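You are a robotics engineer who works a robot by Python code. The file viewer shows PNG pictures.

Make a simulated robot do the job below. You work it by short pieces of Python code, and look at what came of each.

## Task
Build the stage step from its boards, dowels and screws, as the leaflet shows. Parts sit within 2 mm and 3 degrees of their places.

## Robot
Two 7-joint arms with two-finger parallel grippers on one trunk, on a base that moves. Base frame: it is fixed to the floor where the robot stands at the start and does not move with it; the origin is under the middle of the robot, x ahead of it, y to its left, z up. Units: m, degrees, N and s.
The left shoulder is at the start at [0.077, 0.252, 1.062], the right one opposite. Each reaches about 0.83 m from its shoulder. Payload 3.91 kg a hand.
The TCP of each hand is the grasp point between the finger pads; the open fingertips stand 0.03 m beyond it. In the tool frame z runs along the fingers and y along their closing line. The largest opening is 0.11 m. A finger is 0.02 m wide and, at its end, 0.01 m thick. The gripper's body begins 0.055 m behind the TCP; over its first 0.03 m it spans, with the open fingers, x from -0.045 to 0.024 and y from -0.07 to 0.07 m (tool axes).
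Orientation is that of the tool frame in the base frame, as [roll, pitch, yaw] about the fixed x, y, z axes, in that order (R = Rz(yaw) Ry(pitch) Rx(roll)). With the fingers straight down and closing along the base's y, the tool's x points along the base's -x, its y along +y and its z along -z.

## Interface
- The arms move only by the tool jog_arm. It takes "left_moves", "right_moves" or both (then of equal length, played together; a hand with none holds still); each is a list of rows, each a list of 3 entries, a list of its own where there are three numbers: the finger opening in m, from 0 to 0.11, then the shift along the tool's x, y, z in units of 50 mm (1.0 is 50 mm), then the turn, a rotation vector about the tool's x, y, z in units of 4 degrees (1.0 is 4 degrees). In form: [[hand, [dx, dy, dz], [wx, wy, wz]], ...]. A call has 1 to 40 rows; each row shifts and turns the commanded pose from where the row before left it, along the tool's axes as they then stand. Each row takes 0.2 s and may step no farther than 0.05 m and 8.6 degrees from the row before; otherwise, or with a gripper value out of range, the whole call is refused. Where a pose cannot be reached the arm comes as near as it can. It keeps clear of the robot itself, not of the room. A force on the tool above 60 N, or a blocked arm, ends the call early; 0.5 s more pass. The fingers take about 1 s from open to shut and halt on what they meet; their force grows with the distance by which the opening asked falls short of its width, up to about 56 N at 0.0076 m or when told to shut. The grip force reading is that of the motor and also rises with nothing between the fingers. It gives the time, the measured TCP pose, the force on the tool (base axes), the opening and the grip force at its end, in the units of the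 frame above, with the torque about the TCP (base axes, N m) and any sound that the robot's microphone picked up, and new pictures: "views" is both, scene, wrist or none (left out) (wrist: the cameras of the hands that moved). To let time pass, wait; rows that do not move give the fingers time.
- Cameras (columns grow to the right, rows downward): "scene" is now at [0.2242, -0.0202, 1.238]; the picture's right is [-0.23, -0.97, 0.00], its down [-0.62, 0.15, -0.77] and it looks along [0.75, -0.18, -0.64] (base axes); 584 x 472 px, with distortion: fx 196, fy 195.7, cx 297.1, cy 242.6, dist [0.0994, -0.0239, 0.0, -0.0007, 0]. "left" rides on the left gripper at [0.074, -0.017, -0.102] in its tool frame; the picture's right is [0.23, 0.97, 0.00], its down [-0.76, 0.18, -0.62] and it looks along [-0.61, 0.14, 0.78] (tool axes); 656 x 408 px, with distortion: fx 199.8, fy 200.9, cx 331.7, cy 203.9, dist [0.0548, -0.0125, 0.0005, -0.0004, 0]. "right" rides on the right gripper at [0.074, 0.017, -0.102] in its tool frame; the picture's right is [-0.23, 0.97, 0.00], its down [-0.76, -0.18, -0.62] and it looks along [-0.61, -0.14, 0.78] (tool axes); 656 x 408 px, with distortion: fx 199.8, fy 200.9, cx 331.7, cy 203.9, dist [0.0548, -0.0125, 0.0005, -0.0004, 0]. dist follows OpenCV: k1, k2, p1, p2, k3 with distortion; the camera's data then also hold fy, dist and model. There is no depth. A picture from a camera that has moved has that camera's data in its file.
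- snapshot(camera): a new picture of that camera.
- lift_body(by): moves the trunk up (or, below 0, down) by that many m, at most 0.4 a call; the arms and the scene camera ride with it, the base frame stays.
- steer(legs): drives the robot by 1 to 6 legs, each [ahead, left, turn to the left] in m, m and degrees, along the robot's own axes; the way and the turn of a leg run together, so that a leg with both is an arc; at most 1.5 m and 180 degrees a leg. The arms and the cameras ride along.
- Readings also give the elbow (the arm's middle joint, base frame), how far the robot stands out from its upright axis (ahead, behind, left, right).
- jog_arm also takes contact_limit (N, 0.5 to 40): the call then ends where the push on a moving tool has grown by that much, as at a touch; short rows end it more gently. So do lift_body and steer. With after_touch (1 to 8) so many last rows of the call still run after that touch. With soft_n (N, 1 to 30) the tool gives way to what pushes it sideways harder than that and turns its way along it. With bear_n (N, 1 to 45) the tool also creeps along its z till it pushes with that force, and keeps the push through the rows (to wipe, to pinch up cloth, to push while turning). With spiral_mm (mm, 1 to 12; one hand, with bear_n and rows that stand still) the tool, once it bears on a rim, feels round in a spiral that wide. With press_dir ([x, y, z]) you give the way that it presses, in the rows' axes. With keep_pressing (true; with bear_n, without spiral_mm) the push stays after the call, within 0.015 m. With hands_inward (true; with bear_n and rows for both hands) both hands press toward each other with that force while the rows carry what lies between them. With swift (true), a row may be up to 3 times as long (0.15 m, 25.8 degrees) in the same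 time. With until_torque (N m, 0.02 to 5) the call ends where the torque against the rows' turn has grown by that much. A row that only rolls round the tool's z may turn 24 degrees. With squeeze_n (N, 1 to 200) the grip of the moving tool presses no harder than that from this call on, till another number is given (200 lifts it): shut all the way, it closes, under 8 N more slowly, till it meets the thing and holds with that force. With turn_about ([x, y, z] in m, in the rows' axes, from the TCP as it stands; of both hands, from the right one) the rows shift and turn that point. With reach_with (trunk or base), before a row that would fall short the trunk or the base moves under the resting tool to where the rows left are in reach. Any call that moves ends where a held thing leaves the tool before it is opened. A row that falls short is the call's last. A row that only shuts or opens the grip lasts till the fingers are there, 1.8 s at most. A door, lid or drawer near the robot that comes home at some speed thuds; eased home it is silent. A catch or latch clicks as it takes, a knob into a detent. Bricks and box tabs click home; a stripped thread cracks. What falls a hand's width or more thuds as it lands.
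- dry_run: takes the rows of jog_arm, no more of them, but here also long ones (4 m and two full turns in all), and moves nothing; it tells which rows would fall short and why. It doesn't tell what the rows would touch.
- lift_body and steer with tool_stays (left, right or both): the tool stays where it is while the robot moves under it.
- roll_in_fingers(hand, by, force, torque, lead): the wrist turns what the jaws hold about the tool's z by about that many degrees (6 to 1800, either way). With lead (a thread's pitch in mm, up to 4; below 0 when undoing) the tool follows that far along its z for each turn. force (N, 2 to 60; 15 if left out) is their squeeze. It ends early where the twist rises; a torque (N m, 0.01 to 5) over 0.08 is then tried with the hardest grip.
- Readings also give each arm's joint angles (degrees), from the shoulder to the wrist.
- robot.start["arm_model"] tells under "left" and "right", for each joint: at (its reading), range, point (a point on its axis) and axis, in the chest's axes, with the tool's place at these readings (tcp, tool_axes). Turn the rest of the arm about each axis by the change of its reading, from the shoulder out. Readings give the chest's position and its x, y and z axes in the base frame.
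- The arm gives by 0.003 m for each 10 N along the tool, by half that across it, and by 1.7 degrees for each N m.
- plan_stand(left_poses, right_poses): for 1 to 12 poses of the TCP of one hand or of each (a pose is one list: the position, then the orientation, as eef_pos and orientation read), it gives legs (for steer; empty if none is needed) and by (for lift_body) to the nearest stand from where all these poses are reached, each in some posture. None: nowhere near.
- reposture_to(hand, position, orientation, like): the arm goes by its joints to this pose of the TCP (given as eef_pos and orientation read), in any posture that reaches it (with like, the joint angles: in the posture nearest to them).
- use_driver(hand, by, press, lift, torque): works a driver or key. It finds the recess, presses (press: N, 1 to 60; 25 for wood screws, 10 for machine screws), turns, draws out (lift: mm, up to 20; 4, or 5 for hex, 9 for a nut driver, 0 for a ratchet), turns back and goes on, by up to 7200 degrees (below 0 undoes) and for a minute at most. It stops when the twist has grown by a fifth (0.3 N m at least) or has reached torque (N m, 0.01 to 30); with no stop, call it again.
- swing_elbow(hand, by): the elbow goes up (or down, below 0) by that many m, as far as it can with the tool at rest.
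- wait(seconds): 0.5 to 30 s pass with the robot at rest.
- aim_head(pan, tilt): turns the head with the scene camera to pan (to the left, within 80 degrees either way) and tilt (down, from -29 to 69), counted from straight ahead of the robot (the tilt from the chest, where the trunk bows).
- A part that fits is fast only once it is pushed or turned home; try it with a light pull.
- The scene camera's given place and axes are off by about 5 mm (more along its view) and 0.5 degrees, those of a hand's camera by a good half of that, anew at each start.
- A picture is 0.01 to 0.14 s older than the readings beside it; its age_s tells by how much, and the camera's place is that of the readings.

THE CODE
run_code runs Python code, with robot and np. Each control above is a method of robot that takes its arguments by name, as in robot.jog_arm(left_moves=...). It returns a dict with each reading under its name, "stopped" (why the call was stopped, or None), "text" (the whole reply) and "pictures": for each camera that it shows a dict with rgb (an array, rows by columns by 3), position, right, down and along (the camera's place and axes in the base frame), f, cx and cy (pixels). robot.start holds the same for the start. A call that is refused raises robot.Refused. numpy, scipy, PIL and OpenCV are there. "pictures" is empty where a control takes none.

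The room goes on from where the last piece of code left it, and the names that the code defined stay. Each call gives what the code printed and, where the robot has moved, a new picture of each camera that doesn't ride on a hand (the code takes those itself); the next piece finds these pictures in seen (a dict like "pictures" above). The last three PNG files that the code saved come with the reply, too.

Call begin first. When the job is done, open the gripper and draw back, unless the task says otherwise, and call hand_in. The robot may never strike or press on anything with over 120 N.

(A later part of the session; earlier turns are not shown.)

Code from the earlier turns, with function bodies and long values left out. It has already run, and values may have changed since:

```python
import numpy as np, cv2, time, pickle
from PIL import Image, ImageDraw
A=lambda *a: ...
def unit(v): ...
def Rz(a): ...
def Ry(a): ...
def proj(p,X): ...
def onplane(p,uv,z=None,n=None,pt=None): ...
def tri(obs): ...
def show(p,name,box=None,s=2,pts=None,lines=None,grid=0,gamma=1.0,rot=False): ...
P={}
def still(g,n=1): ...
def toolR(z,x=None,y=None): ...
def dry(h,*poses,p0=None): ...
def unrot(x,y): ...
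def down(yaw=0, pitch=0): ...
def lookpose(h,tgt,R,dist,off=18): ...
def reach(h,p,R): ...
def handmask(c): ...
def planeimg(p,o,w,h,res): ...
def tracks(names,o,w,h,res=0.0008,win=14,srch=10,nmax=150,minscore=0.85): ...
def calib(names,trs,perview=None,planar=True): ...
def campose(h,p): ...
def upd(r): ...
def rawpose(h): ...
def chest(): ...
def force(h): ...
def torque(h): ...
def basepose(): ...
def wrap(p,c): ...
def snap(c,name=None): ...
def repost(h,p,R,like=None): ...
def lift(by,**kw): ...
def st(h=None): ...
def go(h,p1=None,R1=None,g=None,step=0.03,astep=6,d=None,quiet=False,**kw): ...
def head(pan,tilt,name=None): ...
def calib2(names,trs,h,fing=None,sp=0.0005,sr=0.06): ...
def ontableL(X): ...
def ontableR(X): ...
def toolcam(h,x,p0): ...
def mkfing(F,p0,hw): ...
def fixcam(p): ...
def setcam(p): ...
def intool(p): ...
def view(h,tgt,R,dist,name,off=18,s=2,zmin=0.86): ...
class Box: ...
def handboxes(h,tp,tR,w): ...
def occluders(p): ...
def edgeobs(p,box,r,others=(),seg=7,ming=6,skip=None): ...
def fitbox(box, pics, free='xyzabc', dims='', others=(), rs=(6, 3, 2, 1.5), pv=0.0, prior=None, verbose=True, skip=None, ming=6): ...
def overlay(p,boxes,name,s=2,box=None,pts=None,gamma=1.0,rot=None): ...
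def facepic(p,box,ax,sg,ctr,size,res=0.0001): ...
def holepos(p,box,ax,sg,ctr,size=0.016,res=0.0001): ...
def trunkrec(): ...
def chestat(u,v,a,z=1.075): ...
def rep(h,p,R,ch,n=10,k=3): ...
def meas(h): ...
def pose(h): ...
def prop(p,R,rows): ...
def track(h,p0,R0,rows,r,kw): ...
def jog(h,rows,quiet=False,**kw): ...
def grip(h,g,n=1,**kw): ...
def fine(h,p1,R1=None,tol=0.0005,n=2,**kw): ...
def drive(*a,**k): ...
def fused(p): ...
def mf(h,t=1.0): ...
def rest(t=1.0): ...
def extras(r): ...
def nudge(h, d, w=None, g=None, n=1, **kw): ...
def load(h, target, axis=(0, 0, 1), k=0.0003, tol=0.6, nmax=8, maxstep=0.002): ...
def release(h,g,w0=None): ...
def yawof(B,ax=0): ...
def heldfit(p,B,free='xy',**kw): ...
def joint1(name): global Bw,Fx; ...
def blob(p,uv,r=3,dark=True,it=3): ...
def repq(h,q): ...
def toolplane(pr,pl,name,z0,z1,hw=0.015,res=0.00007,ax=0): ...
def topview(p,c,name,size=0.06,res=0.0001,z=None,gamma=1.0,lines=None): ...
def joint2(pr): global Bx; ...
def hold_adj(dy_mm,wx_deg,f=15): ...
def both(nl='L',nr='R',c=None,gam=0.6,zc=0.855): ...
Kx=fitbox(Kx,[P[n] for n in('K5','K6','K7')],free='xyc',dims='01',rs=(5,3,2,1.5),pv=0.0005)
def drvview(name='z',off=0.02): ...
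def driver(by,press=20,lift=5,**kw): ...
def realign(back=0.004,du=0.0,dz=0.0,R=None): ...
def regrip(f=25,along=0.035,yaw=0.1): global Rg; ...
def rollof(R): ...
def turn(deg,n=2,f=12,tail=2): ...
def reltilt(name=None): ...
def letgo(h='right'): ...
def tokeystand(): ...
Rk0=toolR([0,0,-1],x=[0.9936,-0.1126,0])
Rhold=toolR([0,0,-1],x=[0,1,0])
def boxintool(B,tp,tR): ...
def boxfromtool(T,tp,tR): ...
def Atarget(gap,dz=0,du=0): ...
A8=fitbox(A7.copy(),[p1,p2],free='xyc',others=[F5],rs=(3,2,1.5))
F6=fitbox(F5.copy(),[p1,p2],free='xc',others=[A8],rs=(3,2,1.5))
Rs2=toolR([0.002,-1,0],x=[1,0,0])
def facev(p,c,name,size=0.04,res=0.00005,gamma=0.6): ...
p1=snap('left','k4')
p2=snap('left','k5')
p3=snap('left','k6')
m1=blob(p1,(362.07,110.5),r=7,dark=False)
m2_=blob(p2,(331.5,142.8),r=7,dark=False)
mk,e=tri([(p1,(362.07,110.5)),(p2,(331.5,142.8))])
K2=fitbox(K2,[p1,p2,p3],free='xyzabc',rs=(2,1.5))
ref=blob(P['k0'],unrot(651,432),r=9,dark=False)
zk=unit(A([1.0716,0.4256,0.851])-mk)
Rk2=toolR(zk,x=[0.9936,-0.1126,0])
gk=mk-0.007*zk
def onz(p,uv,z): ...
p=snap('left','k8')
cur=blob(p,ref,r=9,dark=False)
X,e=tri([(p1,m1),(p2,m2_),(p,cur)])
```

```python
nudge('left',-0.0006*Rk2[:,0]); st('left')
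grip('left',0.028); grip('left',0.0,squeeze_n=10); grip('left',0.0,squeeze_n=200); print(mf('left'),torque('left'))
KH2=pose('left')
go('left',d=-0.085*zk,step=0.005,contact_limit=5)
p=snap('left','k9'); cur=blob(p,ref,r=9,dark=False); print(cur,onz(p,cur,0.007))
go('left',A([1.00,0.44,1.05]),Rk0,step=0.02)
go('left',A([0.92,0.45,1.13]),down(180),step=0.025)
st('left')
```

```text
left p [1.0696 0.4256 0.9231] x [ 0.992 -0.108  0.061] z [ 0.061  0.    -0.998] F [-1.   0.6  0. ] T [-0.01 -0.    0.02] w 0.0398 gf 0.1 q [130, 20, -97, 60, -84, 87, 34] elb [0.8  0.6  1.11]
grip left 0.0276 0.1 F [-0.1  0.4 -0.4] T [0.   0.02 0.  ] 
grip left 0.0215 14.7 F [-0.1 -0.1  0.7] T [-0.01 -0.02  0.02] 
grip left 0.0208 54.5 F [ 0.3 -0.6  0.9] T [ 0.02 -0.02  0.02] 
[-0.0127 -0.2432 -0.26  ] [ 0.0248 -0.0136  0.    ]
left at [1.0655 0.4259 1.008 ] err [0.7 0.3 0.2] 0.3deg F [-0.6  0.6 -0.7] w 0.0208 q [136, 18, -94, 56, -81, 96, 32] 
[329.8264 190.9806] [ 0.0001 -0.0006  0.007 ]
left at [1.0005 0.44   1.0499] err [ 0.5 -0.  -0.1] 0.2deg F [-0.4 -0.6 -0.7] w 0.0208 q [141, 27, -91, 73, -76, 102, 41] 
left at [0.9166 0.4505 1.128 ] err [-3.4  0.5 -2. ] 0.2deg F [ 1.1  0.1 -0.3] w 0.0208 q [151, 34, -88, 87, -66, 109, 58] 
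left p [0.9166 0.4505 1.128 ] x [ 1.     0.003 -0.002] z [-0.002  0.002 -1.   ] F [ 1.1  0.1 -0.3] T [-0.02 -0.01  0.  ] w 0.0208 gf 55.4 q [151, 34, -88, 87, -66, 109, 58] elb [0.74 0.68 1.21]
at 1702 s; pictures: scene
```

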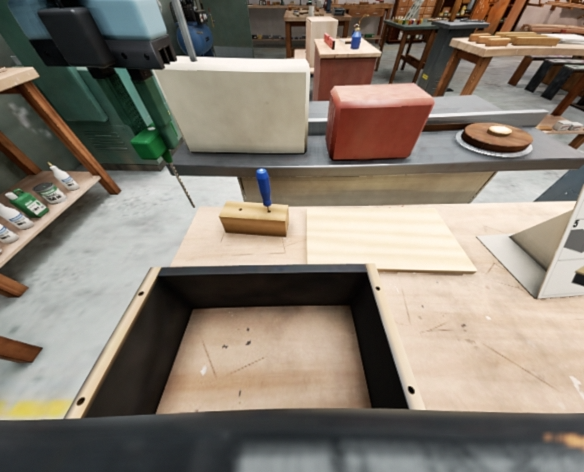

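```python
drive(0.28,0.27,0)
drive(0.295,0.525,0); print(basepose())
go('left',A([0.81,0.76,1.09]),toolR([0,-1,-1],x=[1,0,0]),step=0.03)
go('left',A([0.812,0.78,0.95]),Rs2,step=0.03)
go('left',A([0.812,0.73,0.856]),Rs2,step=0.02)
go('right',A([0.72,0.30,1.05]),Rhold,step=0.04)
go('right',A([0.77,0.45,1.02]),toolR([0,0,-1],x=[0.2,1,0]),step=0.03,g=0.04); p1=snap('right','j1')
go('right',A([0.812,0.465,0.975]),Rhold,step=0.02); p2=snap('right','j2')
A8=fitbox(A8.copy(),[p1,p2],free='xyc',others=[F6],rs=(4,3,2,1.5))
F7=fitbox(F6.copy(),[p1,p2],free='xc',others=[A8],rs=(3,2,1.5))
overlay(p2,[A8,F7],'j2')
topview(p2,A([0.812,0.49,0.93]),'j2t',size=0.06,z=0.93); st()
```

```text
drive None [0.2814 0.2704 0.    ] {}
drive None [0.2966 0.5252 0.    ] {}
[0.2966 0.5252 0.    ]
left at [0.8102 0.76   1.0905] err [0.2 0.  0.5] 0.4deg F [ 0.   1.  -0.6] w 0.0208 q [130, 58, -74, 94, -49, 82, 43] 
left at [0.8123 0.7809 0.9509] err [0.3 0.9 0.9] 0.4deg F [-0.9  0.1 -1.4] w 0.0207 q [92, 65, -69, 91, -10, 66, -7] 
left at [0.8108 0.7301 0.8554] err [-1.2  0.1 -0.6] 0.4deg F [ 0.1  0.4 -1.1] w 0.0207 q [83, 57, -71, 87, -12, 62, -17] 
right at [0.7186 0.299  1.0533] err [-1.4 -1.   3.3] 0.2deg F [-0.1 -0.3 -0.6] w 0.0501 q [150, 51, -91, 116, -65, 100, -23] 
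right at [0.7714 0.4538 1.0148] err [ 1.4  3.8 -5.2] 0.3deg F [0.1 0.8 0.1] w 0.0402 q [145, 24, -95, 100, -69, 91, -4] 
right at [0.8119 0.4637 0.9757] err [-0.1 -1.3  0.7] 0.1deg F [0.4 0.3 0. ] w 0.0402 q [139, 20, -96, 92, -74, 89, -20] 
Box(c=[712.2 507.6 855. ] x=[ 0.  0. -1.] y=[1.     0.0044 0.    ] z=[ 0.0044 -1.      0.    ] dim=[150. 218.  18.]) n [69, 124] med px 0.47 sd [0.15 0.05 0.62] 
Box(c=[813.6 318.  855. ] x=[-0.9999 -0.0104  0.    ] y=[ 0.0104 -0.9999  0.    ] z=[0. 0. 1.] dim=[ 17.  360.  149.5]) n [22, 43] med px 0.48 sd [0.34 2.39] 
left p [0.8108 0.7301 0.8554] x [ 1.    -0.005  0.   ] z [-0.005 -1.     0.   ] F [ 0.1  0.5 -1.2] T [ 0.01  0.06 -0.01] w 0.0207 gf 55.2 q [83, 56, -71, 86, -12, 62, -17] elb [0.54 1.04 0.95]
right p [0.8119 0.4637 0.9757] x [-0.002  1.     0.   ] z [ 0.  0. -1.] F [0.4 0.3 0. ] T [-0.01 -0.   -0.01] w 0.0402 gf 0.0 q [139, 20, -96, 92, -74, 89, -20] elb [0.68 0.19 1.16]
at 1717 s; pictures: scene, j2.png, j2t.png
```

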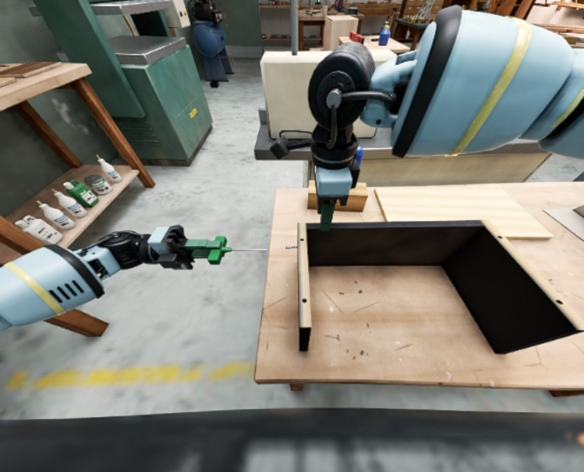

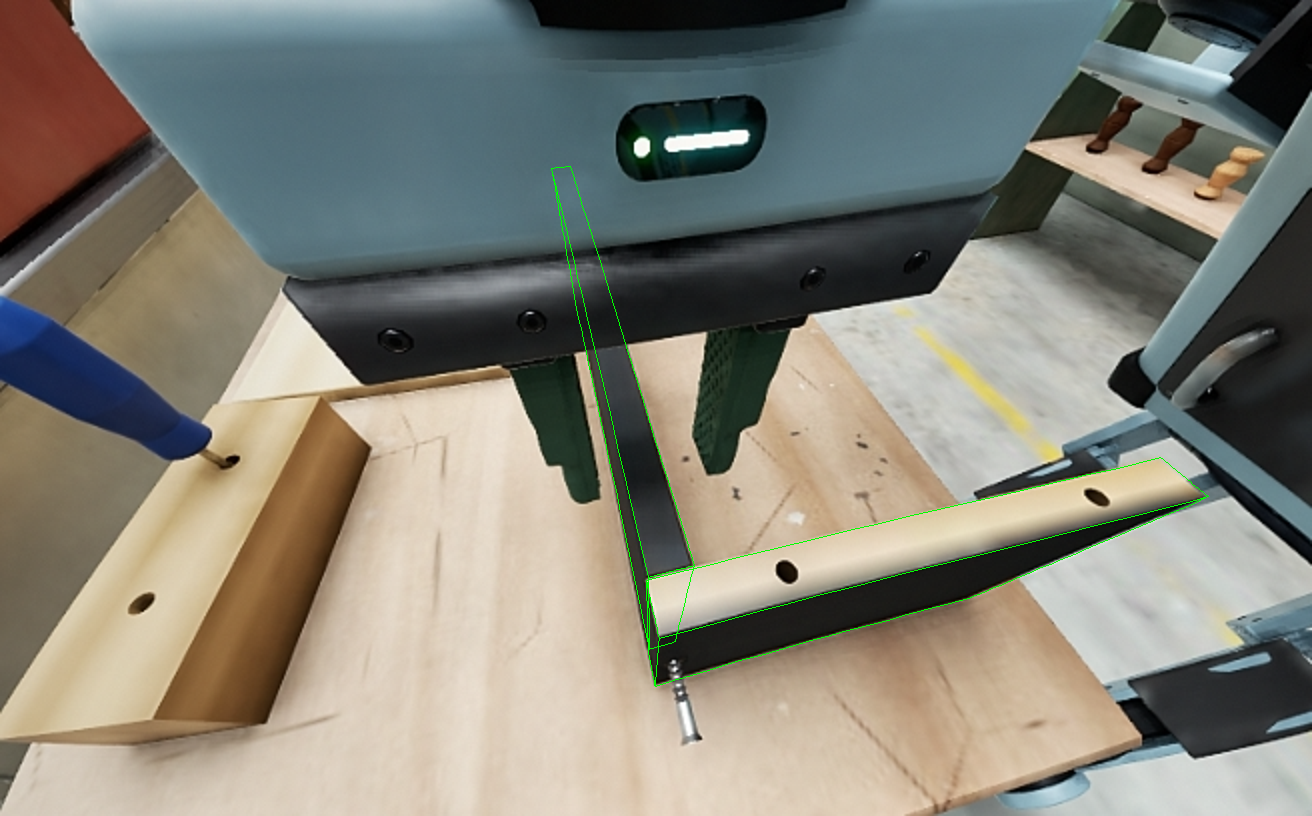

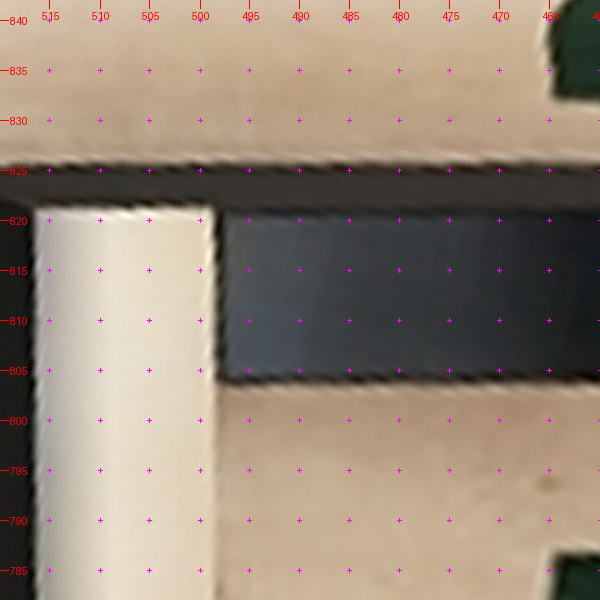

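```python
Rg=toolR([0,0,-1],x=[-0.003,1,0]); gp=A([0.8127,0.463,0.905])
go('right',gp,Rg,step=0.008,contact_limit=3)
fine('right',gp,Rg,tol=0.0003)
grip('right',0.026); grip('right',0.0,squeeze_n=10); print(mf('right'),torque('right'))
grip('right',0.0,squeeze_n=200); print(mf('right'),torque('right'))
r=jog('right',still(0.0,10),bear_n=30,keep_pressing=True)
print(mf('right'),torque('right')); st('right')
hole=A([0.8122,0.5185,0.8557])
go('left',hole+[0,0.0287+0.1385+0.008,0],Rs2,step=0.006,contact_limit=2); fine('left',hole+[0,0.0287+0.1385+0.008,0],Rs2)
pr=snap('right','d0'); topview(pr,A([0.812,0.54,0.8555]),'d0',size=0.07,z=0.8555,gamma=0.7); topview(pr,A([0.812,0.49,0.93]),'j9t',size=0.06,z=0.93)
show(pr,'d0f',s=2,rot=True)
```

```text
right at [0.8156 0.4618 0.9044] err [ 2.9 -1.2 -0.6] 0.2deg F [ 0.9  0.6 -0.1] w 0.0402 q [134, 21, -101, 93, -79, 83, -19] 
right fine [0.8123 0.4629 0.9053] err [-0.4 -0.1  0.3] 0.57deg F [ 0.5  0.2 -1.3] q [134, 21, -101, 94, -79, 83, -18]
grip right 0.0259 0.0 F [-0.5 -0.5 -0.1] T [0.01 0.02 0.  ] 
grip right 0.0181 6.9 F [ 0.1  0.1 -0.2] T [-0.    0.08  0.06] 
[0.2743 0.7045 0.22  ] [0.0108 0.0344 0.07  ]
grip right 0.0178 55.0 F [-0.4 -0.  -0.2] T [ 0.02 -0.    0.08] 
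[ 0.0139 -0.048  -0.06  ] [-0.0071  0.0604  0.08  ]
  jog right stopped: None {'right_still pressing with': 30}
[-1.0771 -3.6765 29.68  ] [-0.1717  0.3042  0.12  ]
right p [0.8116 0.4625 0.906 ] x [-0.005  1.     0.009] z [ 0.002  0.009 -1.   ] F [-1.3 -3.3 30.1] T [-0.17  0.3   0.12] w 0.0178 gf 54.8 q [134, 21, -100, 94, -79, 83, -19] elb [0.69 0.18 1.13]
left at [0.8122 0.6933 0.8552] err [-0.  -0.4 -0.5] 0.2deg F [ 0.5  0.3 -0.3] w 0.0207 q [84, 54, -72, 89, -13, 56, -16] {'right_still pressing with': 30}
left fine [0.8121 0.6934 0.8555] err [-0.1 -0.3 -0.2] 0.54deg F [ 0.7 -0.4  0.2] q [84, 53, -72, 89, -13, 56, -16]
at 1733 s; pictures: scene, d0.png, j9t.png, d0f.png
```

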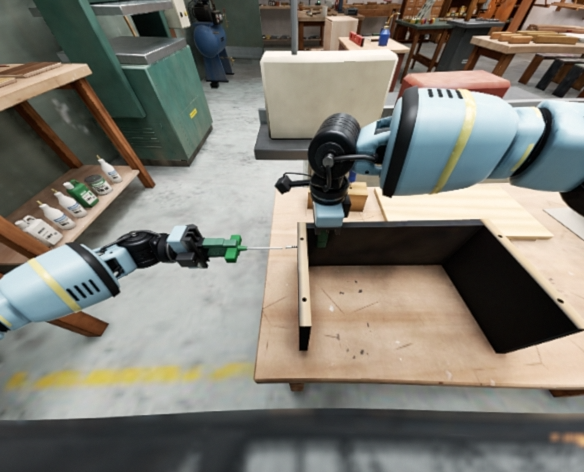

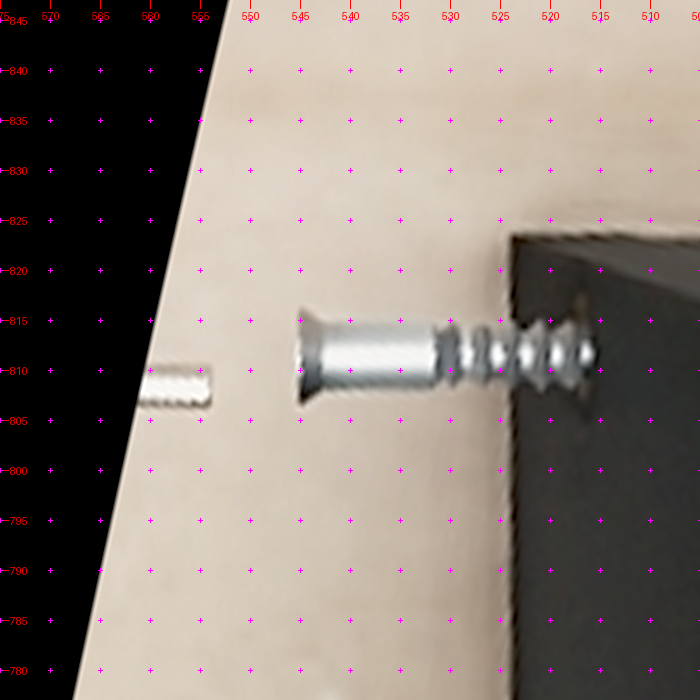

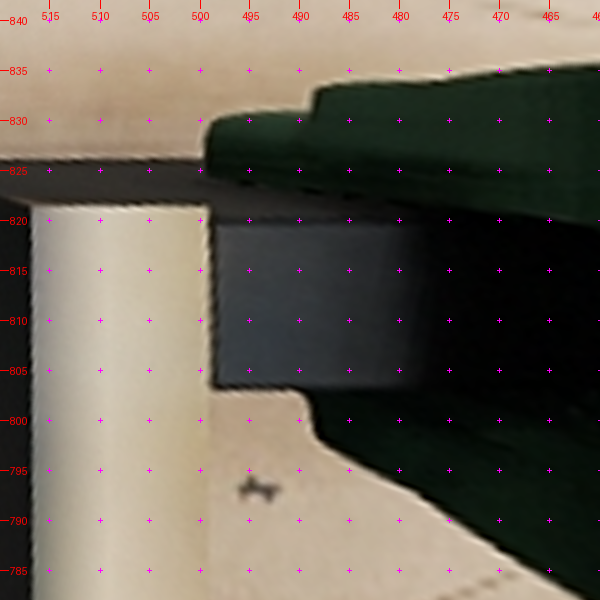

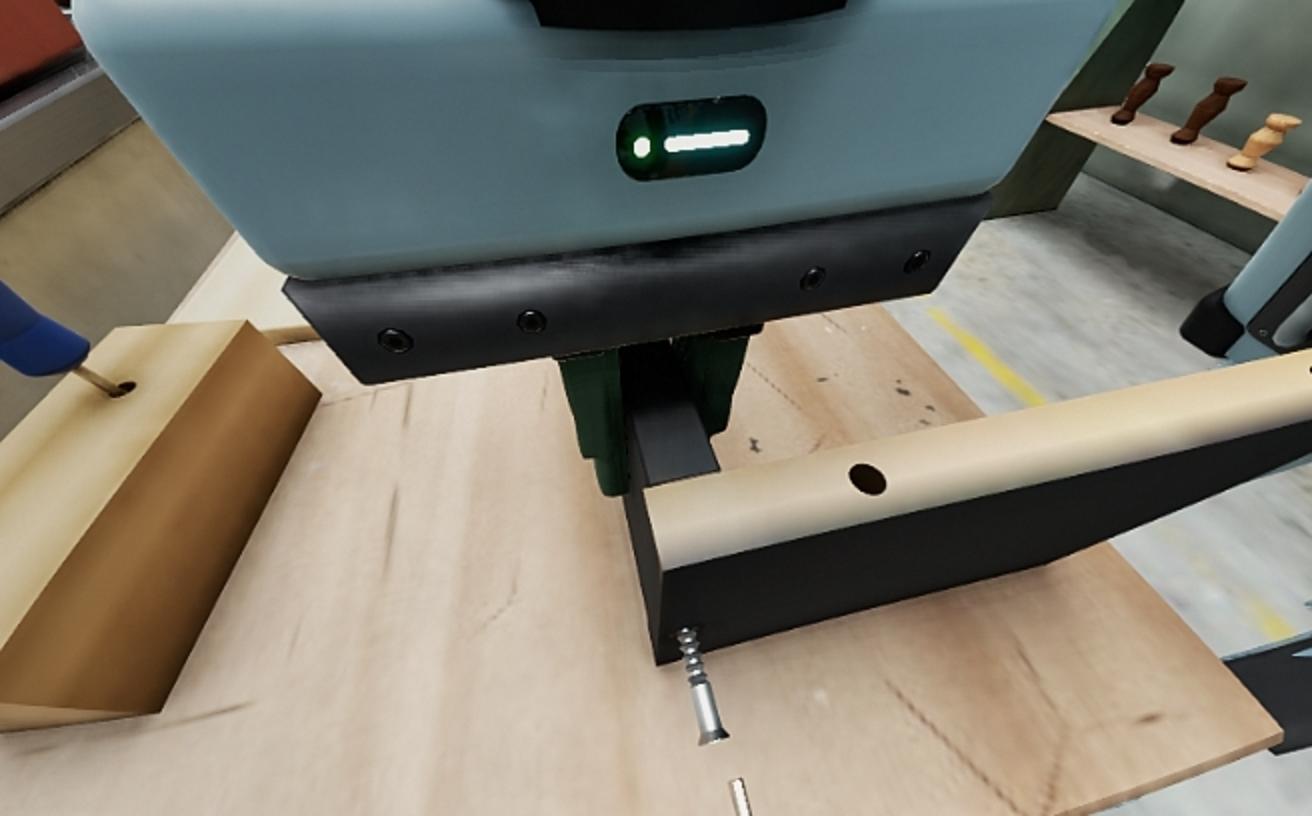

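```python
def tipimg(name):
    rest(0.5); pr=snap('right',name); topview(pr,A([0.812,0.55,0.8555]),name,size=0.04,z=0.8555,gamma=0.7)
    tp,tR=pose('left'); print(name,'axis tip',(tp+0.1385*tR[:,2]).round(4),'x',tR[:,0].round(2))
    return np.array(Image.open(name+'.png'))
pt=hole+[0,0.0287+0.1385+0.005,0]
fine('left',pt,Rs2); i0=tipimg('d1')
go('left',pt,Rs2@Rz(90),astep=8); fine('left',pt,Rs2@Rz(90)); i1=tipimg('d2')
go('left',pt,Rs2@Rz(170),astep=8); fine('left',pt,Rs2@Rz(170)); i2=tipimg('d3')
go('left',pt,Rs2@Rz(85),astep=8); go('left',pt,Rs2,astep=8)
go('left',pt,Rs2@Rz(-90),astep=8); fine('left',pt,Rs2@Rz(-90)); i3=tipimg('d4')
go('left',pt,Rs2,astep=8)
Image.fromarray(np.vstack([np.hstack([i0,i1]),np.hstack([i2,i3])])).save('dall.png'); st('left')
```

```text
left fine [0.8126 0.6911 0.8559] err [0.4 0.4 0.2] 0.37deg F [ 0.5 -0.6 -0.6] q [84, 53, -72, 89, -13, 56, -16]
wait {'right_still pressing with': 30}
d1 axis tip [0.8131 0.5526 0.8554] x [1. 0. 0.]
left at [0.8119 0.6904 0.8549] err [-0.3 -0.3 -0.8] 0.2deg F [ 0.5 -0.1 -0.1] w 0.0207 q [71, 49, -51, 89, -28, 60, -95] {'right_still pressing with': 30}
left fine [0.8121 0.6906 0.8558] err [-0.1 -0.1  0.1] 0.41deg F [ 0.   0.9 -0.5] q [71, 49, -51, 89, -29, 60, -94]
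wait {'right_still pressing with': 30}
d2 axis tip [0.8126 0.5521 0.8549] x [ 0.   -0.01  1.  ]
left at [0.8117 0.6909 0.8557] err [-0.5  0.2 -0. ] 0.2deg F [-0.5 -0.5 -0.3] w 0.0207 q [62, 42, -34, 89, -42, 66, -166] {'right_still pressing with': 30}
left fine [0.8119 0.6909 0.8555] err [-0.3  0.2 -0.2] 0.50deg F [ 0.7 -0.1 -0.5] q [62, 41, -34, 88, -42, 66, -166]
wait {'right_still pressing with': 30}
d3 axis tip [0.8116 0.5524 0.8562] x [-0.98  0.    0.18]
left at [0.8124 0.6912 0.8547] err [ 0.2  0.5 -1. ] 0.6deg F [ 0.1 -0.8 -0.2] w 0.0207 q [72, 49, -53, 89, -28, 59, -91] {'right_still pressing with': 30}
left at [0.8124 0.6915 0.8565] err [0.2 0.8 0.8] 0.4deg F [-0.2  0.1 -1. ] w 0.0207 q [84, 53, -71, 89, -13, 56, -15] {'right_still pressing with': 30}
left at [0.8115 0.6901 0.855 ] err [-0.7 -0.6 -0.7] 0.3deg F [ 0.2 -0.8 -1.1] w 0.0207 q [98, 54, -93, 88, 2, 56, 62] {'right_still pressing with': 30}
left fine [0.8121 0.6905 0.8559] err [-0.1 -0.2  0.2] 0.60deg F [-0.7 -0.  -0.5] q [98, 54, -93, 89, 2, 55, 62]
wait {'right_still pressing with': 30}
d4 axis tip [0.8124 0.552  0.8556] x [ 0.  0. -1.]
left at [0.8116 0.6905 0.8555] err [-0.6 -0.2 -0.2] 0.1deg F [ 0.3 -1.2 -1.7] w 0.0207 q [84, 53, -71, 89, -13, 56, -16] {'right_still pressing with': 30}
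left p [0.8116 0.6905 0.8555] x [1.    0.003 0.   ] z [ 0.003 -1.     0.   ] F [ 0.3 -1.2 -1.7] T [ 0.01 -0.01  0.02] w 0.0207 gf 54.9 q [84, 53, -71, 89, -13, 56, -16] elb [0.55 1.03 0.93]
at 1758 s; pictures: scene, d3.png, d4.png, dall.png
```

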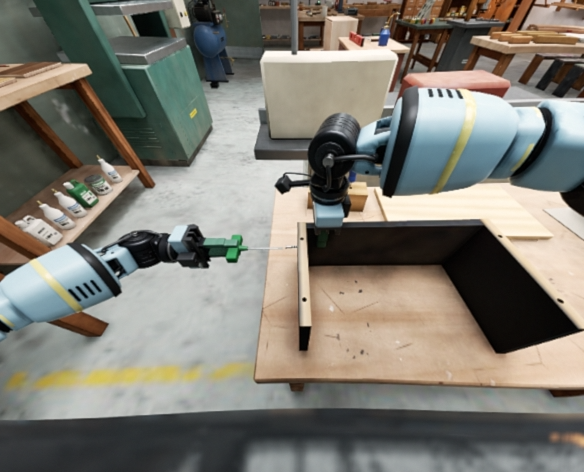

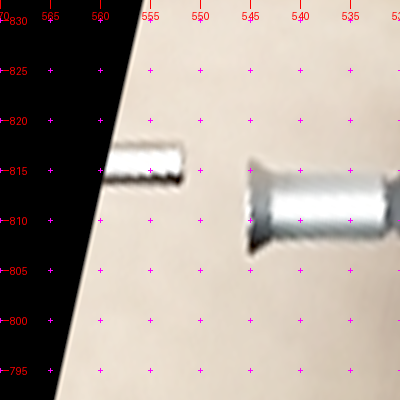

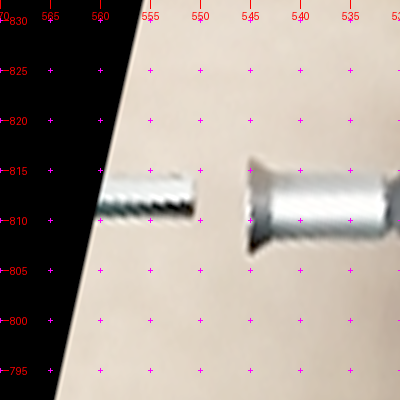

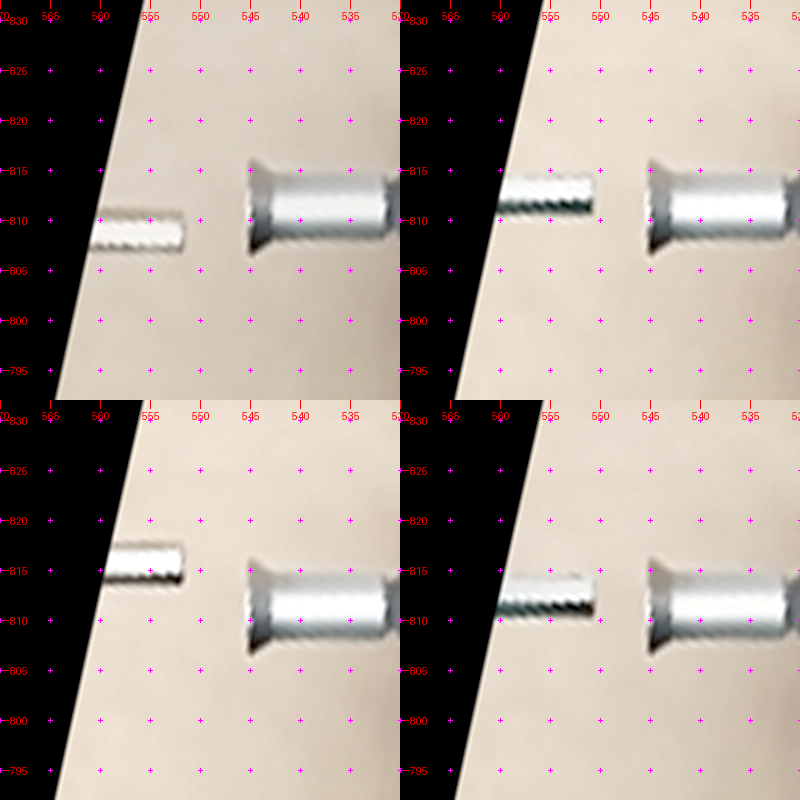

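```python
KT=0.1373
grip('left',0.0,squeeze_n=20); st('left')
pA=A([0.8245,0.6905,0.8556]); fine('left',pA,Rs2)
go('left',pA+[0,-0.0105,0],Rs2,step=0.002,contact_limit=2)
i0=tipimg('d1')
for i in range(5):
    nudge('left',[-0.001,0,0]); f=mf('left',0.6); print(pose('left')[0].round(4),f.round(2),torque('left').round(2))
i1=tipimg('d2')
Image.fromarray(np.hstack([i0,i1])).save('dall.png')
```

```text
grip left 0.0213 24.6 F [ 0.3  0.3 -0.9] T [0.02 0.01 0.  ] {'right_still pressing with': 30}
left p [0.8116 0.6905 0.8551] x [1.    0.003 0.002] z [ 0.003 -1.    -0.002] F [ 0.3  0.3 -0.9] T [0.02 0.01 0.  ] w 0.0213 gf 24.6 q [84, 53, -71, 89, -14, 56, -16] elb [0.55 1.03 0.93]
left fine [0.8249 0.6907 0.8555] err [ 0.4  0.2 -0.1] 0.25deg F [-0.1  0.6 -2.1] q [85, 51, -71, 85, -14, 58, -15]
left at [0.8247 0.6792 0.8557] err [ 0.2 -0.8  0.1] 0.5deg F [ 0.4  0.1 -0.2] w 0.0213 q [85, 50, -72, 86, -13, 56, -16] {'right_still pressing with': 30}
wait {'right_still pressing with': 30}
d1 axis tip [0.8257 0.5407 0.8565] x [1.   0.01 0.  ]
[0.8239 0.679  0.8556] [-0.04 -0.22 -0.89] [0.05 0.   0.  ]
[0.8224 0.6789 0.8556] [ 0.15 -0.11 -0.68] [ 0.06 -0.01 -0.01]
[0.8214 0.6789 0.8557] [ 0.24  0.03 -0.57] [0.01 0.01 0.05]
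[0.8203 0.6792 0.8556] [ 0.91  0.07 -0.66] [0.   0.   0.13]
[0.8189 0.6791 0.8554] [ 1.76 -0.39 -0.41] [-0.06  0.01  0.21]
wait {'right_still pressing with': 30}
d2 axis tip [0.8201 0.5406 0.8564] x [1.   0.01 0.  ]
at 1769 s; pictures: scene, d1.png, d2.png, dall.png
```

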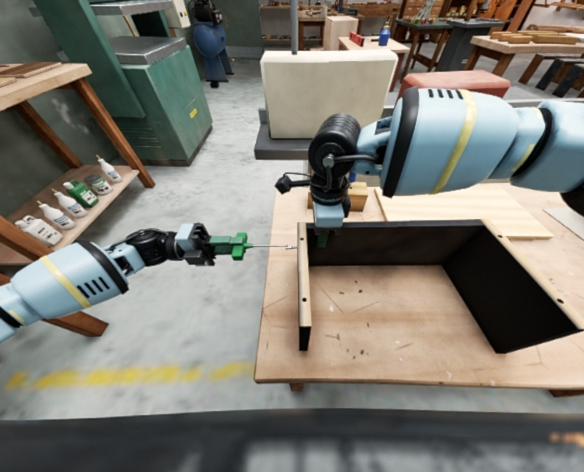

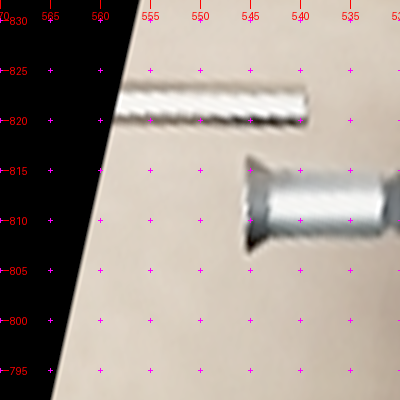

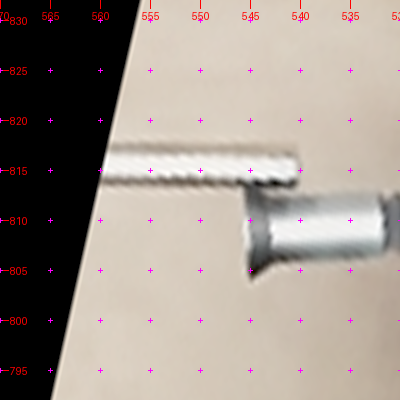

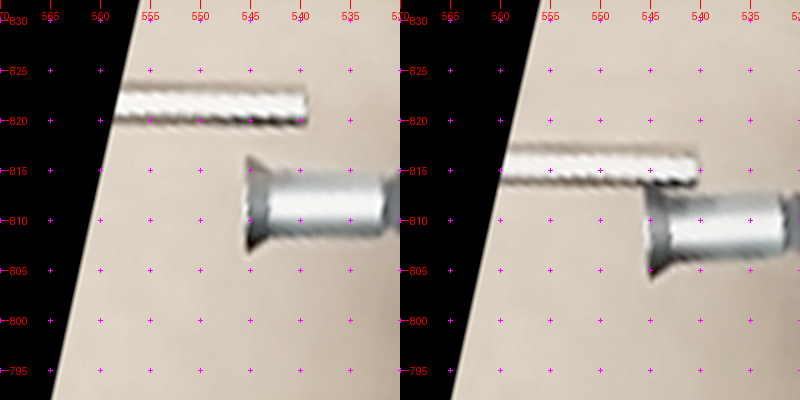

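```python
go('left',d=[0.006,0,0],step=0.0015)
go('left',d=[0,0.03,0],step=0.006)
rest(0.5); pr=snap('right','d0'); topview(pr,A([0.812,0.54,0.8555]),'d0',size=0.07,z=0.8555,gamma=0.7); topview(pr,A([0.812,0.49,0.93]),'j9t',size=0.06,z=0.93); st()
```

```text
left at [0.8246 0.6787 0.8554] err [-0.3 -0.5  0. ] 0.4deg F [-0.7 -0.1 -0.5] w 0.0213 q [85, 50, -72, 86, -13, 56, -16] {'right_still pressing with': 30}
left at [0.8244 0.7087 0.8549] err [-0.2  0.1 -0.6] 0.1deg F [-0.7 -0.  -0.7] w 0.0213 q [85, 53, -71, 84, -12, 60, -16] {'right_still pressing with': 30}
wait {'right_still pressing with': 30}
left p [0.8244 0.7087 0.8549] x [1.    0.002 0.003] z [ 0.002 -1.     0.005] F [-0.6 -0.4 -0.6] T [-0.   -0.03 -0.02] w 0.0213 gf 24.6 q [85, 53, -71, 84, -12, 60, -16] elb [0.56 1.02 0.94]
right p [0.8116 0.4625 0.906 ] x [-0.005  1.     0.014] z [ 0.005  0.014 -1.   ] F [-2.  -2.4 30. ] T [-0.26  0.15  0.12] w 0.0178 gf 54.9 q [134, 21, -100, 94, -79, 82, -19] elb [0.68 0.18 1.13]
at 1773 s; pictures: scene, d0.png, j9t.png
```

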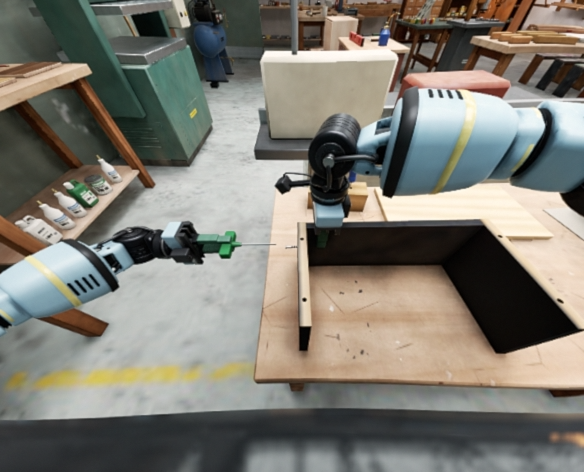

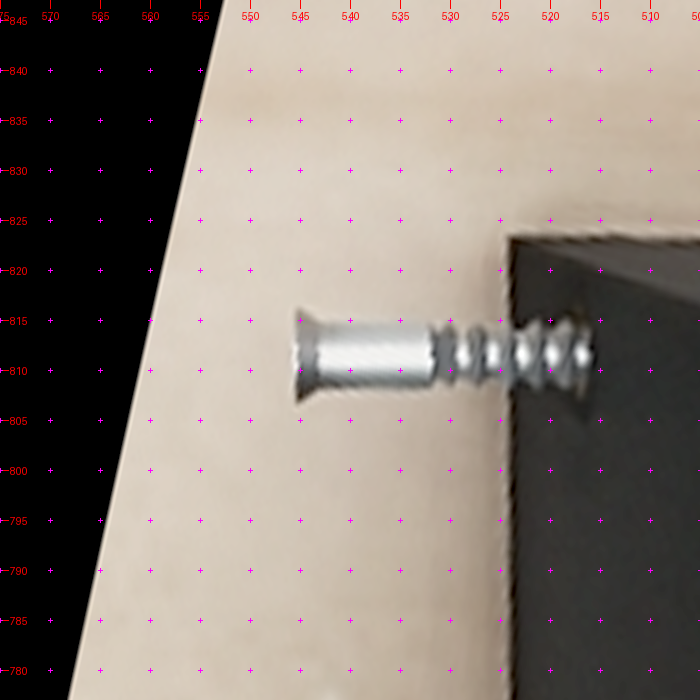

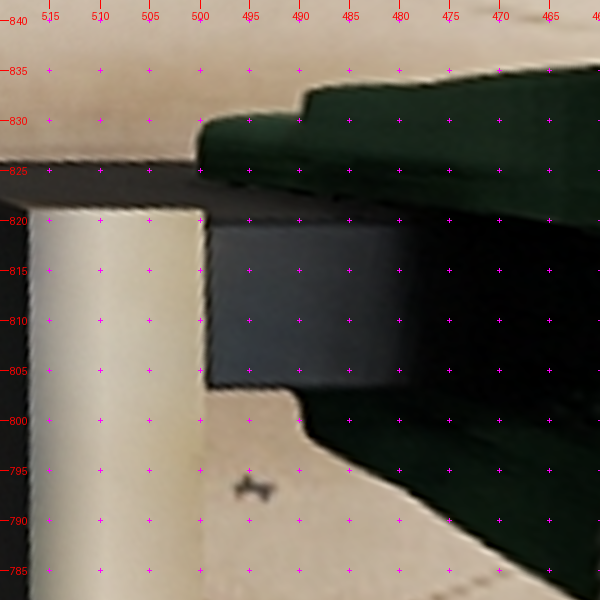

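```python
Rt=toolR([0,-np.cos(np.radians(10)),-np.sin(np.radians(10))],x=[0,0,1])
def tcp_for_tip(tip,R,xo=0): return A(tip)-KT*R[:,2]-xo*R[:,0]
p0_=tcp_for_tip([0.80,0.583,0.795],Rt,-0.0038)
print(dry('left',(A([0.81,0.72,0.856]),Rs2@Rz(90)),(p0_,Rt),(p0_-[0,0,0.02],Rt))['text'])
go('left',A([0.81,0.72,0.856]),Rs2@Rz(90),astep=8)
go('left',p0_,Rt,step=0.01,contact_limit=3)
go('left',p0_-[0,0,0.009],Rt,step=0.002,contact_limit=2)
for i in range(10):
    nudge('left',[0,0,-0.001]); f=mf('left',0.6); tp,tR=pose('left'); print((tp+KT*tR[:,2]).round(4),f.round(2),torque('left').round(2))
    if torque('left')[0]<-0.12: break
```

```text
10 every row is in reach
every row is in reach
left at [0.8101 0.7198 0.8567] err [ 0.1 -0.2  0.7] 0.2deg F [-0.7 -0.5 -0.8] w 0.0213 q [70, 51, -50, 88, -27, 63, -96] {'right_still pressing with': 30}
left at [0.8    0.7167 0.8229] err [-0.  -0.8  0.3] 0.3deg F [ 0.7 -0.1 -0.4] w 0.0213 q [72, 53, -54, 90, -35, 60, -93] {'right_still pressing with': 30}
left at [0.7996 0.7177 0.8139] err [-0.4  0.2  0.4] 0.2deg F [0.8 0.8 0.3] w 0.0213 q [71, 53, -54, 89, -35, 60, -94] {'right_still pressing with': 30}
[0.7994 0.5825 0.79  ] [ 0.04 -0.19 -0.72] [ 0.03 -0.01 -0.01]
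[0.7993 0.5819 0.7891] [ 0.05 -0.06 -0.74] [0.01 0.   0.01]
[0.7997 0.5818 0.7881] [ 0.15  0.   -0.71] [0.03 0.02 0.02]
[0.7992 0.5817 0.7871] [ 0.05  0.02 -1.05] [ 0.02 -0.02  0.03]
[0.7998 0.5816 0.7862] [-0.07  0.27 -0.55] [-0.   -0.03  0.04]
[0.7991 0.5816 0.786 ] [ 0.4  -0.22  0.85] [-0.23  0.01 -0.01]
at 1786 s; pictures: scene
```

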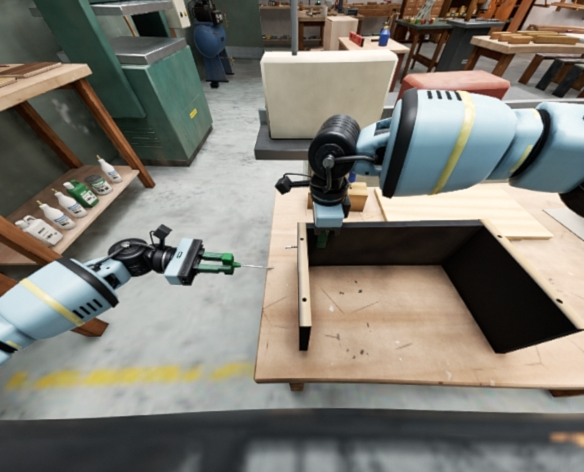

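```python
for i in range(8):
    nudge('left',[0,0,-0.001]); f=mf('left',0.6); tp,tR=pose('left'); zt=(tp+KT*tR[:,2])[2]; print((tp+KT*tR[:,2]).round(4),f.round(2),torque('left').round(2))
    if zt<0.7826 or torque('left')[0]<-0.9: break
st('left')
```

```text
[0.7987 0.5818 0.7852] [-0.52  0.31  1.63] [-0.29 -0.   -0.06]
[0.7988 0.5817 0.7856] [-0.91  0.55  2.96] [-0.55  0.02 -0.04]
[0.7987 0.5818 0.7849] [-0.39  0.66  3.21] [-0.5  -0.02 -0.06]
[0.7992 0.582  0.7842] [-0.1   0.61  3.71] [-0.52 -0.01  0.01]
[0.7992 0.5823 0.783 ] [-0.89  2.51  4.1 ] [-0.57  0.01 -0.11]
[0.7992 0.5822 0.7823] [-0.04  1.92  3.84] [-0.55  0.01 -0.02]
left p [0.7994 0.7178 0.8035] x [-0.002 -0.155  0.988] z [-0.002 -0.988 -0.155] F [-0.5  1.7  3.2] T [-0.55  0.01 -0.02] w 0.0211 gf 22.6 q [70, 52, -55, 87, -33, 61, -97] elb [0.53 1.02 0.9 ]
at 1793 s; pictures: scene
```

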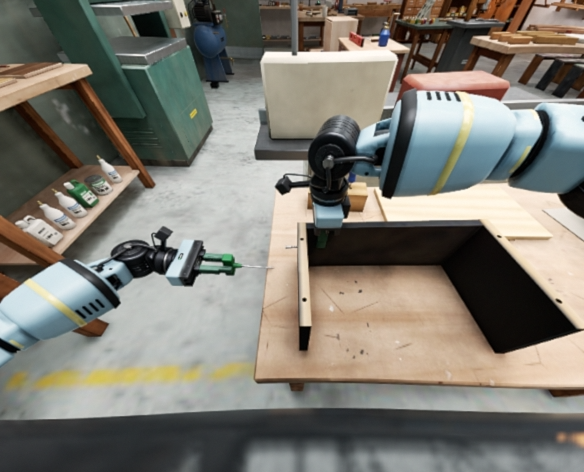

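```python
nudge('left',[0,0,-0.0007]); rest(0.5)
nudge('left',[0,0,0.012],n=4); grip('left',0.0,squeeze_n=200)
go('left',A([0.81,0.72,0.856]),Rs2@Rz(90),step=0.01)
pt=hole+[0,0.0287+KT+0.006,0]
go('left',pt,Rs2@Rz(165),astep=8,step=0.005); fine('left',pt,Rs2@Rz(165)); i2=tipimg('d3')
go('left',pt,Rs2@Rz(85),astep=8); go('left',pt,Rs2,astep=8); fine('left',pt,Rs2); i0=tipimg('d1')
Image.fromarray(np.hstack([i0,i2])).save('dall.png')
p=snap('left','k9'); cur=blob(p,ref,r=9,dark=False); print(cur,onz(p,cur,0.007)); st()
```

```text
wait {'right_still pressing with': 30}
grip left 0.0209 54.1 F [-0.2 -0.2 -0.2] T [ 0.04 -0.02 -0.03] {'right_still pressing with': 30}
left at [0.8099 0.7197 0.855 ] err [-0.1 -0.3 -1. ] 0.3deg F [ 0.4  0.5 -0.8] w 0.0209 q [70, 51, -50, 87, -26, 64, -96] {'right_still pressing with': 30}
left at [0.8129 0.6906 0.8553] err [ 0.7  0.1 -0.4] 0.2deg F [ 0.8 -0.8 -0.8] w 0.0209 q [63, 43, -37, 89, -41, 65, -162] {'right_still pressing with': 30}
left fine [0.8117 0.6906 0.8554] err [-0.5  0.1 -0.3] 0.32deg F [-0.5 -0.5 -0.5] q [63, 43, -36, 89, -41, 64, -162]
wait {'right_still pressing with': 30}
d3 axis tip [0.8123 0.5521 0.855 ] x [-0.97 -0.01  0.26]
left at [0.8124 0.6905 0.8554] err [ 0.2  0.  -0.3] 0.3deg F [ 0.4  0.7 -1.3] w 0.0208 q [72, 49, -53, 88, -27, 60, -91] {'right_still pressing with': 30}
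left at [0.8117 0.6906 0.8557] err [-0.5  0.1  0. ] 0.5deg F [-0.4  0.8 -1.1] w 0.0208 q [85, 53, -73, 89, -12, 56, -17] {'right_still pressing with': 30}
left fine [0.8129 0.6903 0.8558] err [ 0.7 -0.2  0.1] 0.50deg F [ 0.9  0.7 -1. ] q [84, 53, -73, 88, -12, 56, -17]
wait {'right_still pressing with': 30}
d1 axis tip [0.8138 0.5518 0.8568] x [ 1.    0.01 -0.  ]
[328.6831 192.4727] [-0.0012 -0.0011  0.007 ]
left p [0.8129 0.6903 0.8558] x [ 1.     0.007 -0.002] z [ 0.007 -1.     0.007] F [-0.7 -0.2 -0.3] T [ 0.02 -0.05 -0.01] w 0.0208 gf 54.4 q [84, 53, -73, 88, -12, 56, -17] elb [0.56 1.02 0.94]
right p [0.8116 0.4625 0.906 ] x [-0.005  1.     0.019] z [ 0.002  0.019 -1.   ] F [-1.8 -1.3 28.2] T [ 0.32 -0.16 -0.14] w 0.0178 gf 54.4 q [133, 21, -101, 94, -80, 82, -19] elb [0.69 0.18 1.12]
at 1808 s; pictures: scene, d3.png, d1.png, dall.png
```

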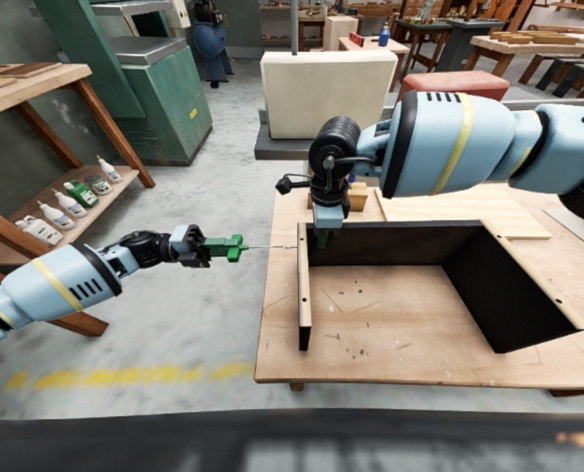

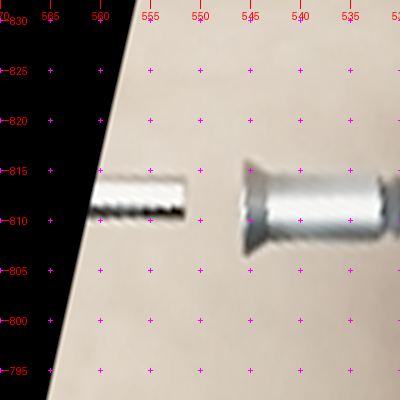

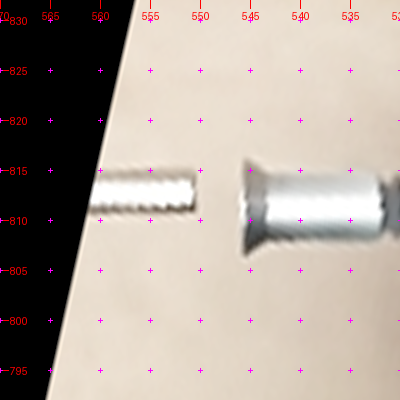

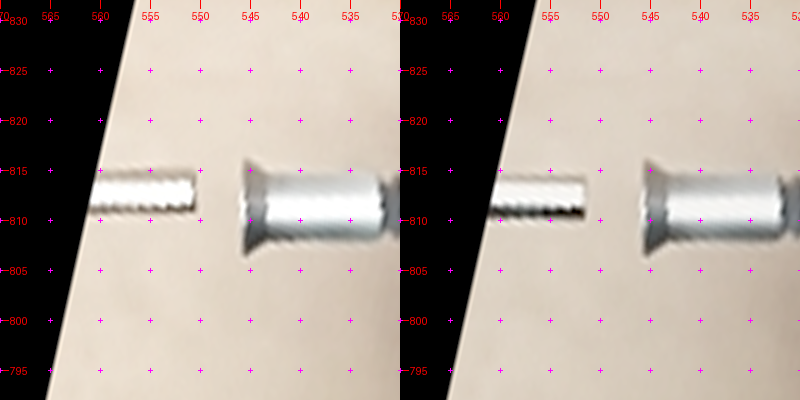

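```python
go('left',d=[0,0.01,0],step=0.005)
letgo('right'); rest(0.5)
fine('right',gp,Rg,tol=0.0003); rest(0.5)
pr=snap('right','d0'); topview(pr,A([0.812,0.54,0.8555]),'d0',size=0.07,z=0.8555,gamma=0.7); topview(pr,A([0.812,0.49,0.93]),'j9t',size=0.06,z=0.93,gamma=0.6); st('right')
```

```text
left at [0.813  0.7009 0.8562] err [0.1 0.6 0.4] 0.0deg F [-0.3  0.2  0.1] w 0.0208 q [84, 54, -72, 88, -11, 58, -17] {'right_still pressing with': 30}
    [-1.  -2.1 30.2] [-0.92  1.66  0.26]
    [-0.3  1.8 17.9] [0.87 0.63 0.15]
    [-0.5  1.9  8.6] [ 0.31 -0.03  0.14]
    [-1.  -1.3  7.2] [ 1.16 -0.17  0.18]
    [-0.5  1.3  4.4] [-0.34  1.02  0.24]
release right 0.0501 
right fine [0.8126 0.4634 0.9045] err [-0.1  0.4 -0.5] 0.26deg F [-0.1  0.1  0.2] q [134, 20, -101, 94, -80, 83, -19]
right p [0.8126 0.4634 0.9045] x [-0.     1.    -0.002] z [ 0.003 -0.002 -1.   ] F [-1.  -0.3 -0.3] T [-0.01 -0.01 -0.02] w 0.0501 gf 0.1 q [134, 20, -101, 94, -80, 83, -19] elb [0.69 0.18 1.13]
at 1821 s; pictures: scene, d0.png, j9t.png
```

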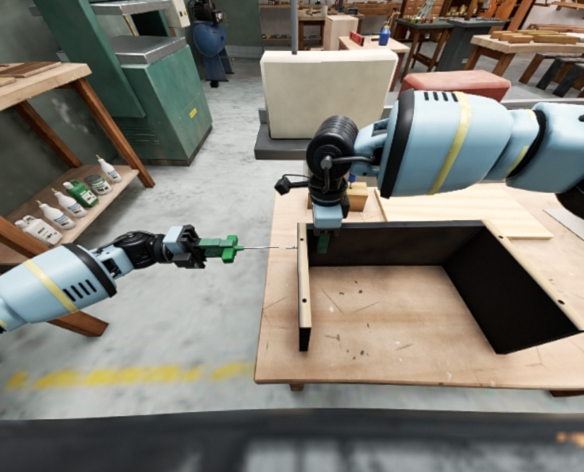

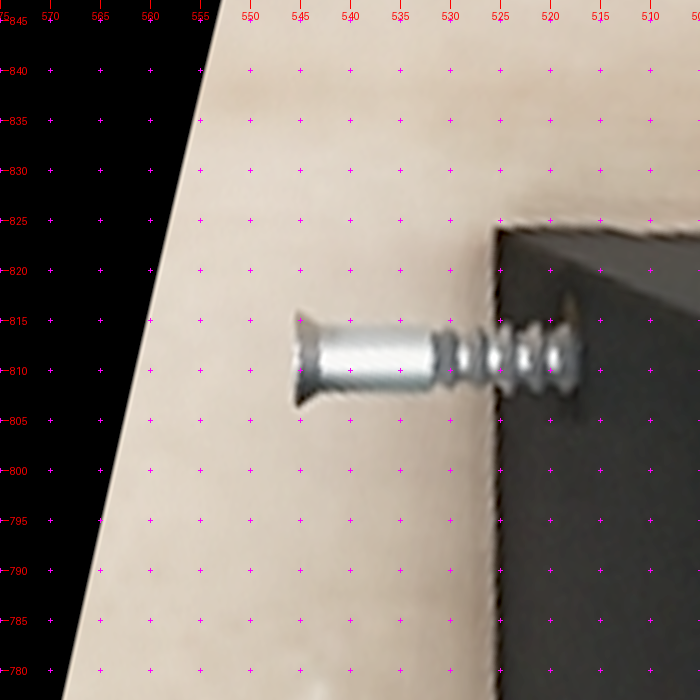

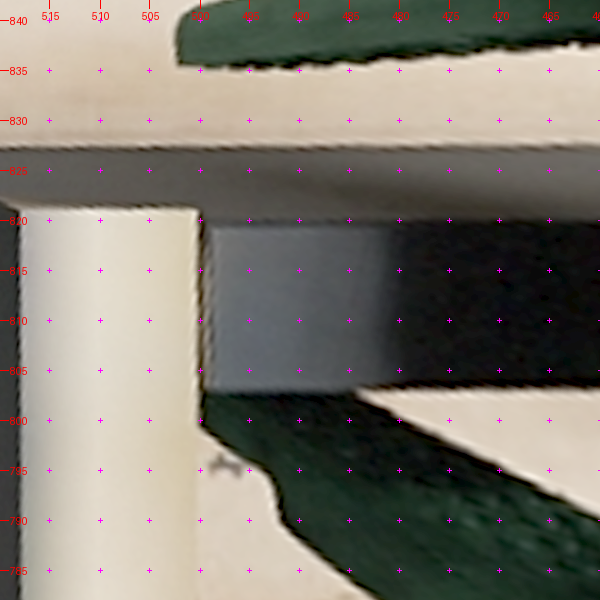

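```python
gp=A([0.8112,0.463,0.905]); Rg=toolR([0,0,-1],x=[0.0,1,0])
fine('right',gp,Rg,tol=0.0003)
grip('right',0.026); grip('right',0.0,squeeze_n=15); print(mf('right'),torque('right'))
def jv(name='jv'):
    rest(0.5); pr=snap('right','d0'); topview(pr,A([0.812,0.525,0.8555]),'d0',size=0.05,z=0.8555,gamma=0.6); topview(pr,A([0.812,0.50,0.93]),'j9t',size=0.05,z=0.93,gamma=0.6)
    return np.hstack([np.array(Image.open('d0.png')),np.array(Image.open('j9t.png'))])
i0=jv()
nudge('right',[0.0018,0,0.0005],w=[0,0,-0.2],n=2); print(mf('right'),torque('right')); st('right')
i1=jv()
Image.fromarray(np.vstack([i0,i1])).save('dall.png')
```

```text
right fine [0.8111 0.4627 0.9045] err [-0.1 -0.3 -0.5] 0.14deg F [ 0.2 -0.2  0.1] q [134, 21, -100, 94, -80, 83, -18]
grip right 0.0254 0.0 F [ 0.2 -0.2  0.2] T [-0.01  0.01  0.02] 
grip right 0.0181 16.9 F [0.4 0.6 0.2] T [ 0.   -0.04  0.04] 
[-0.0691  0.0945 -0.12  ] [ 0.0211 -0.1084  0.08  ]
[-0.9889  0.2854  0.01  ] [-0.0093 -0.0756 -0.04  ]
right p [0.8129 0.4627 0.905 ] x [ 0.     1.    -0.003] z [ 0.002 -0.003 -1.   ] F [-0.5  1.   0. ] T [-0.01 -0.08 -0.04] w 0.0181 gf 16.8 q [134, 21, -100, 94, -80, 83, -19] elb [0.69 0.19 1.13]
at 1827 s; pictures: scene, d0.png, j9t.png, dall.png
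```

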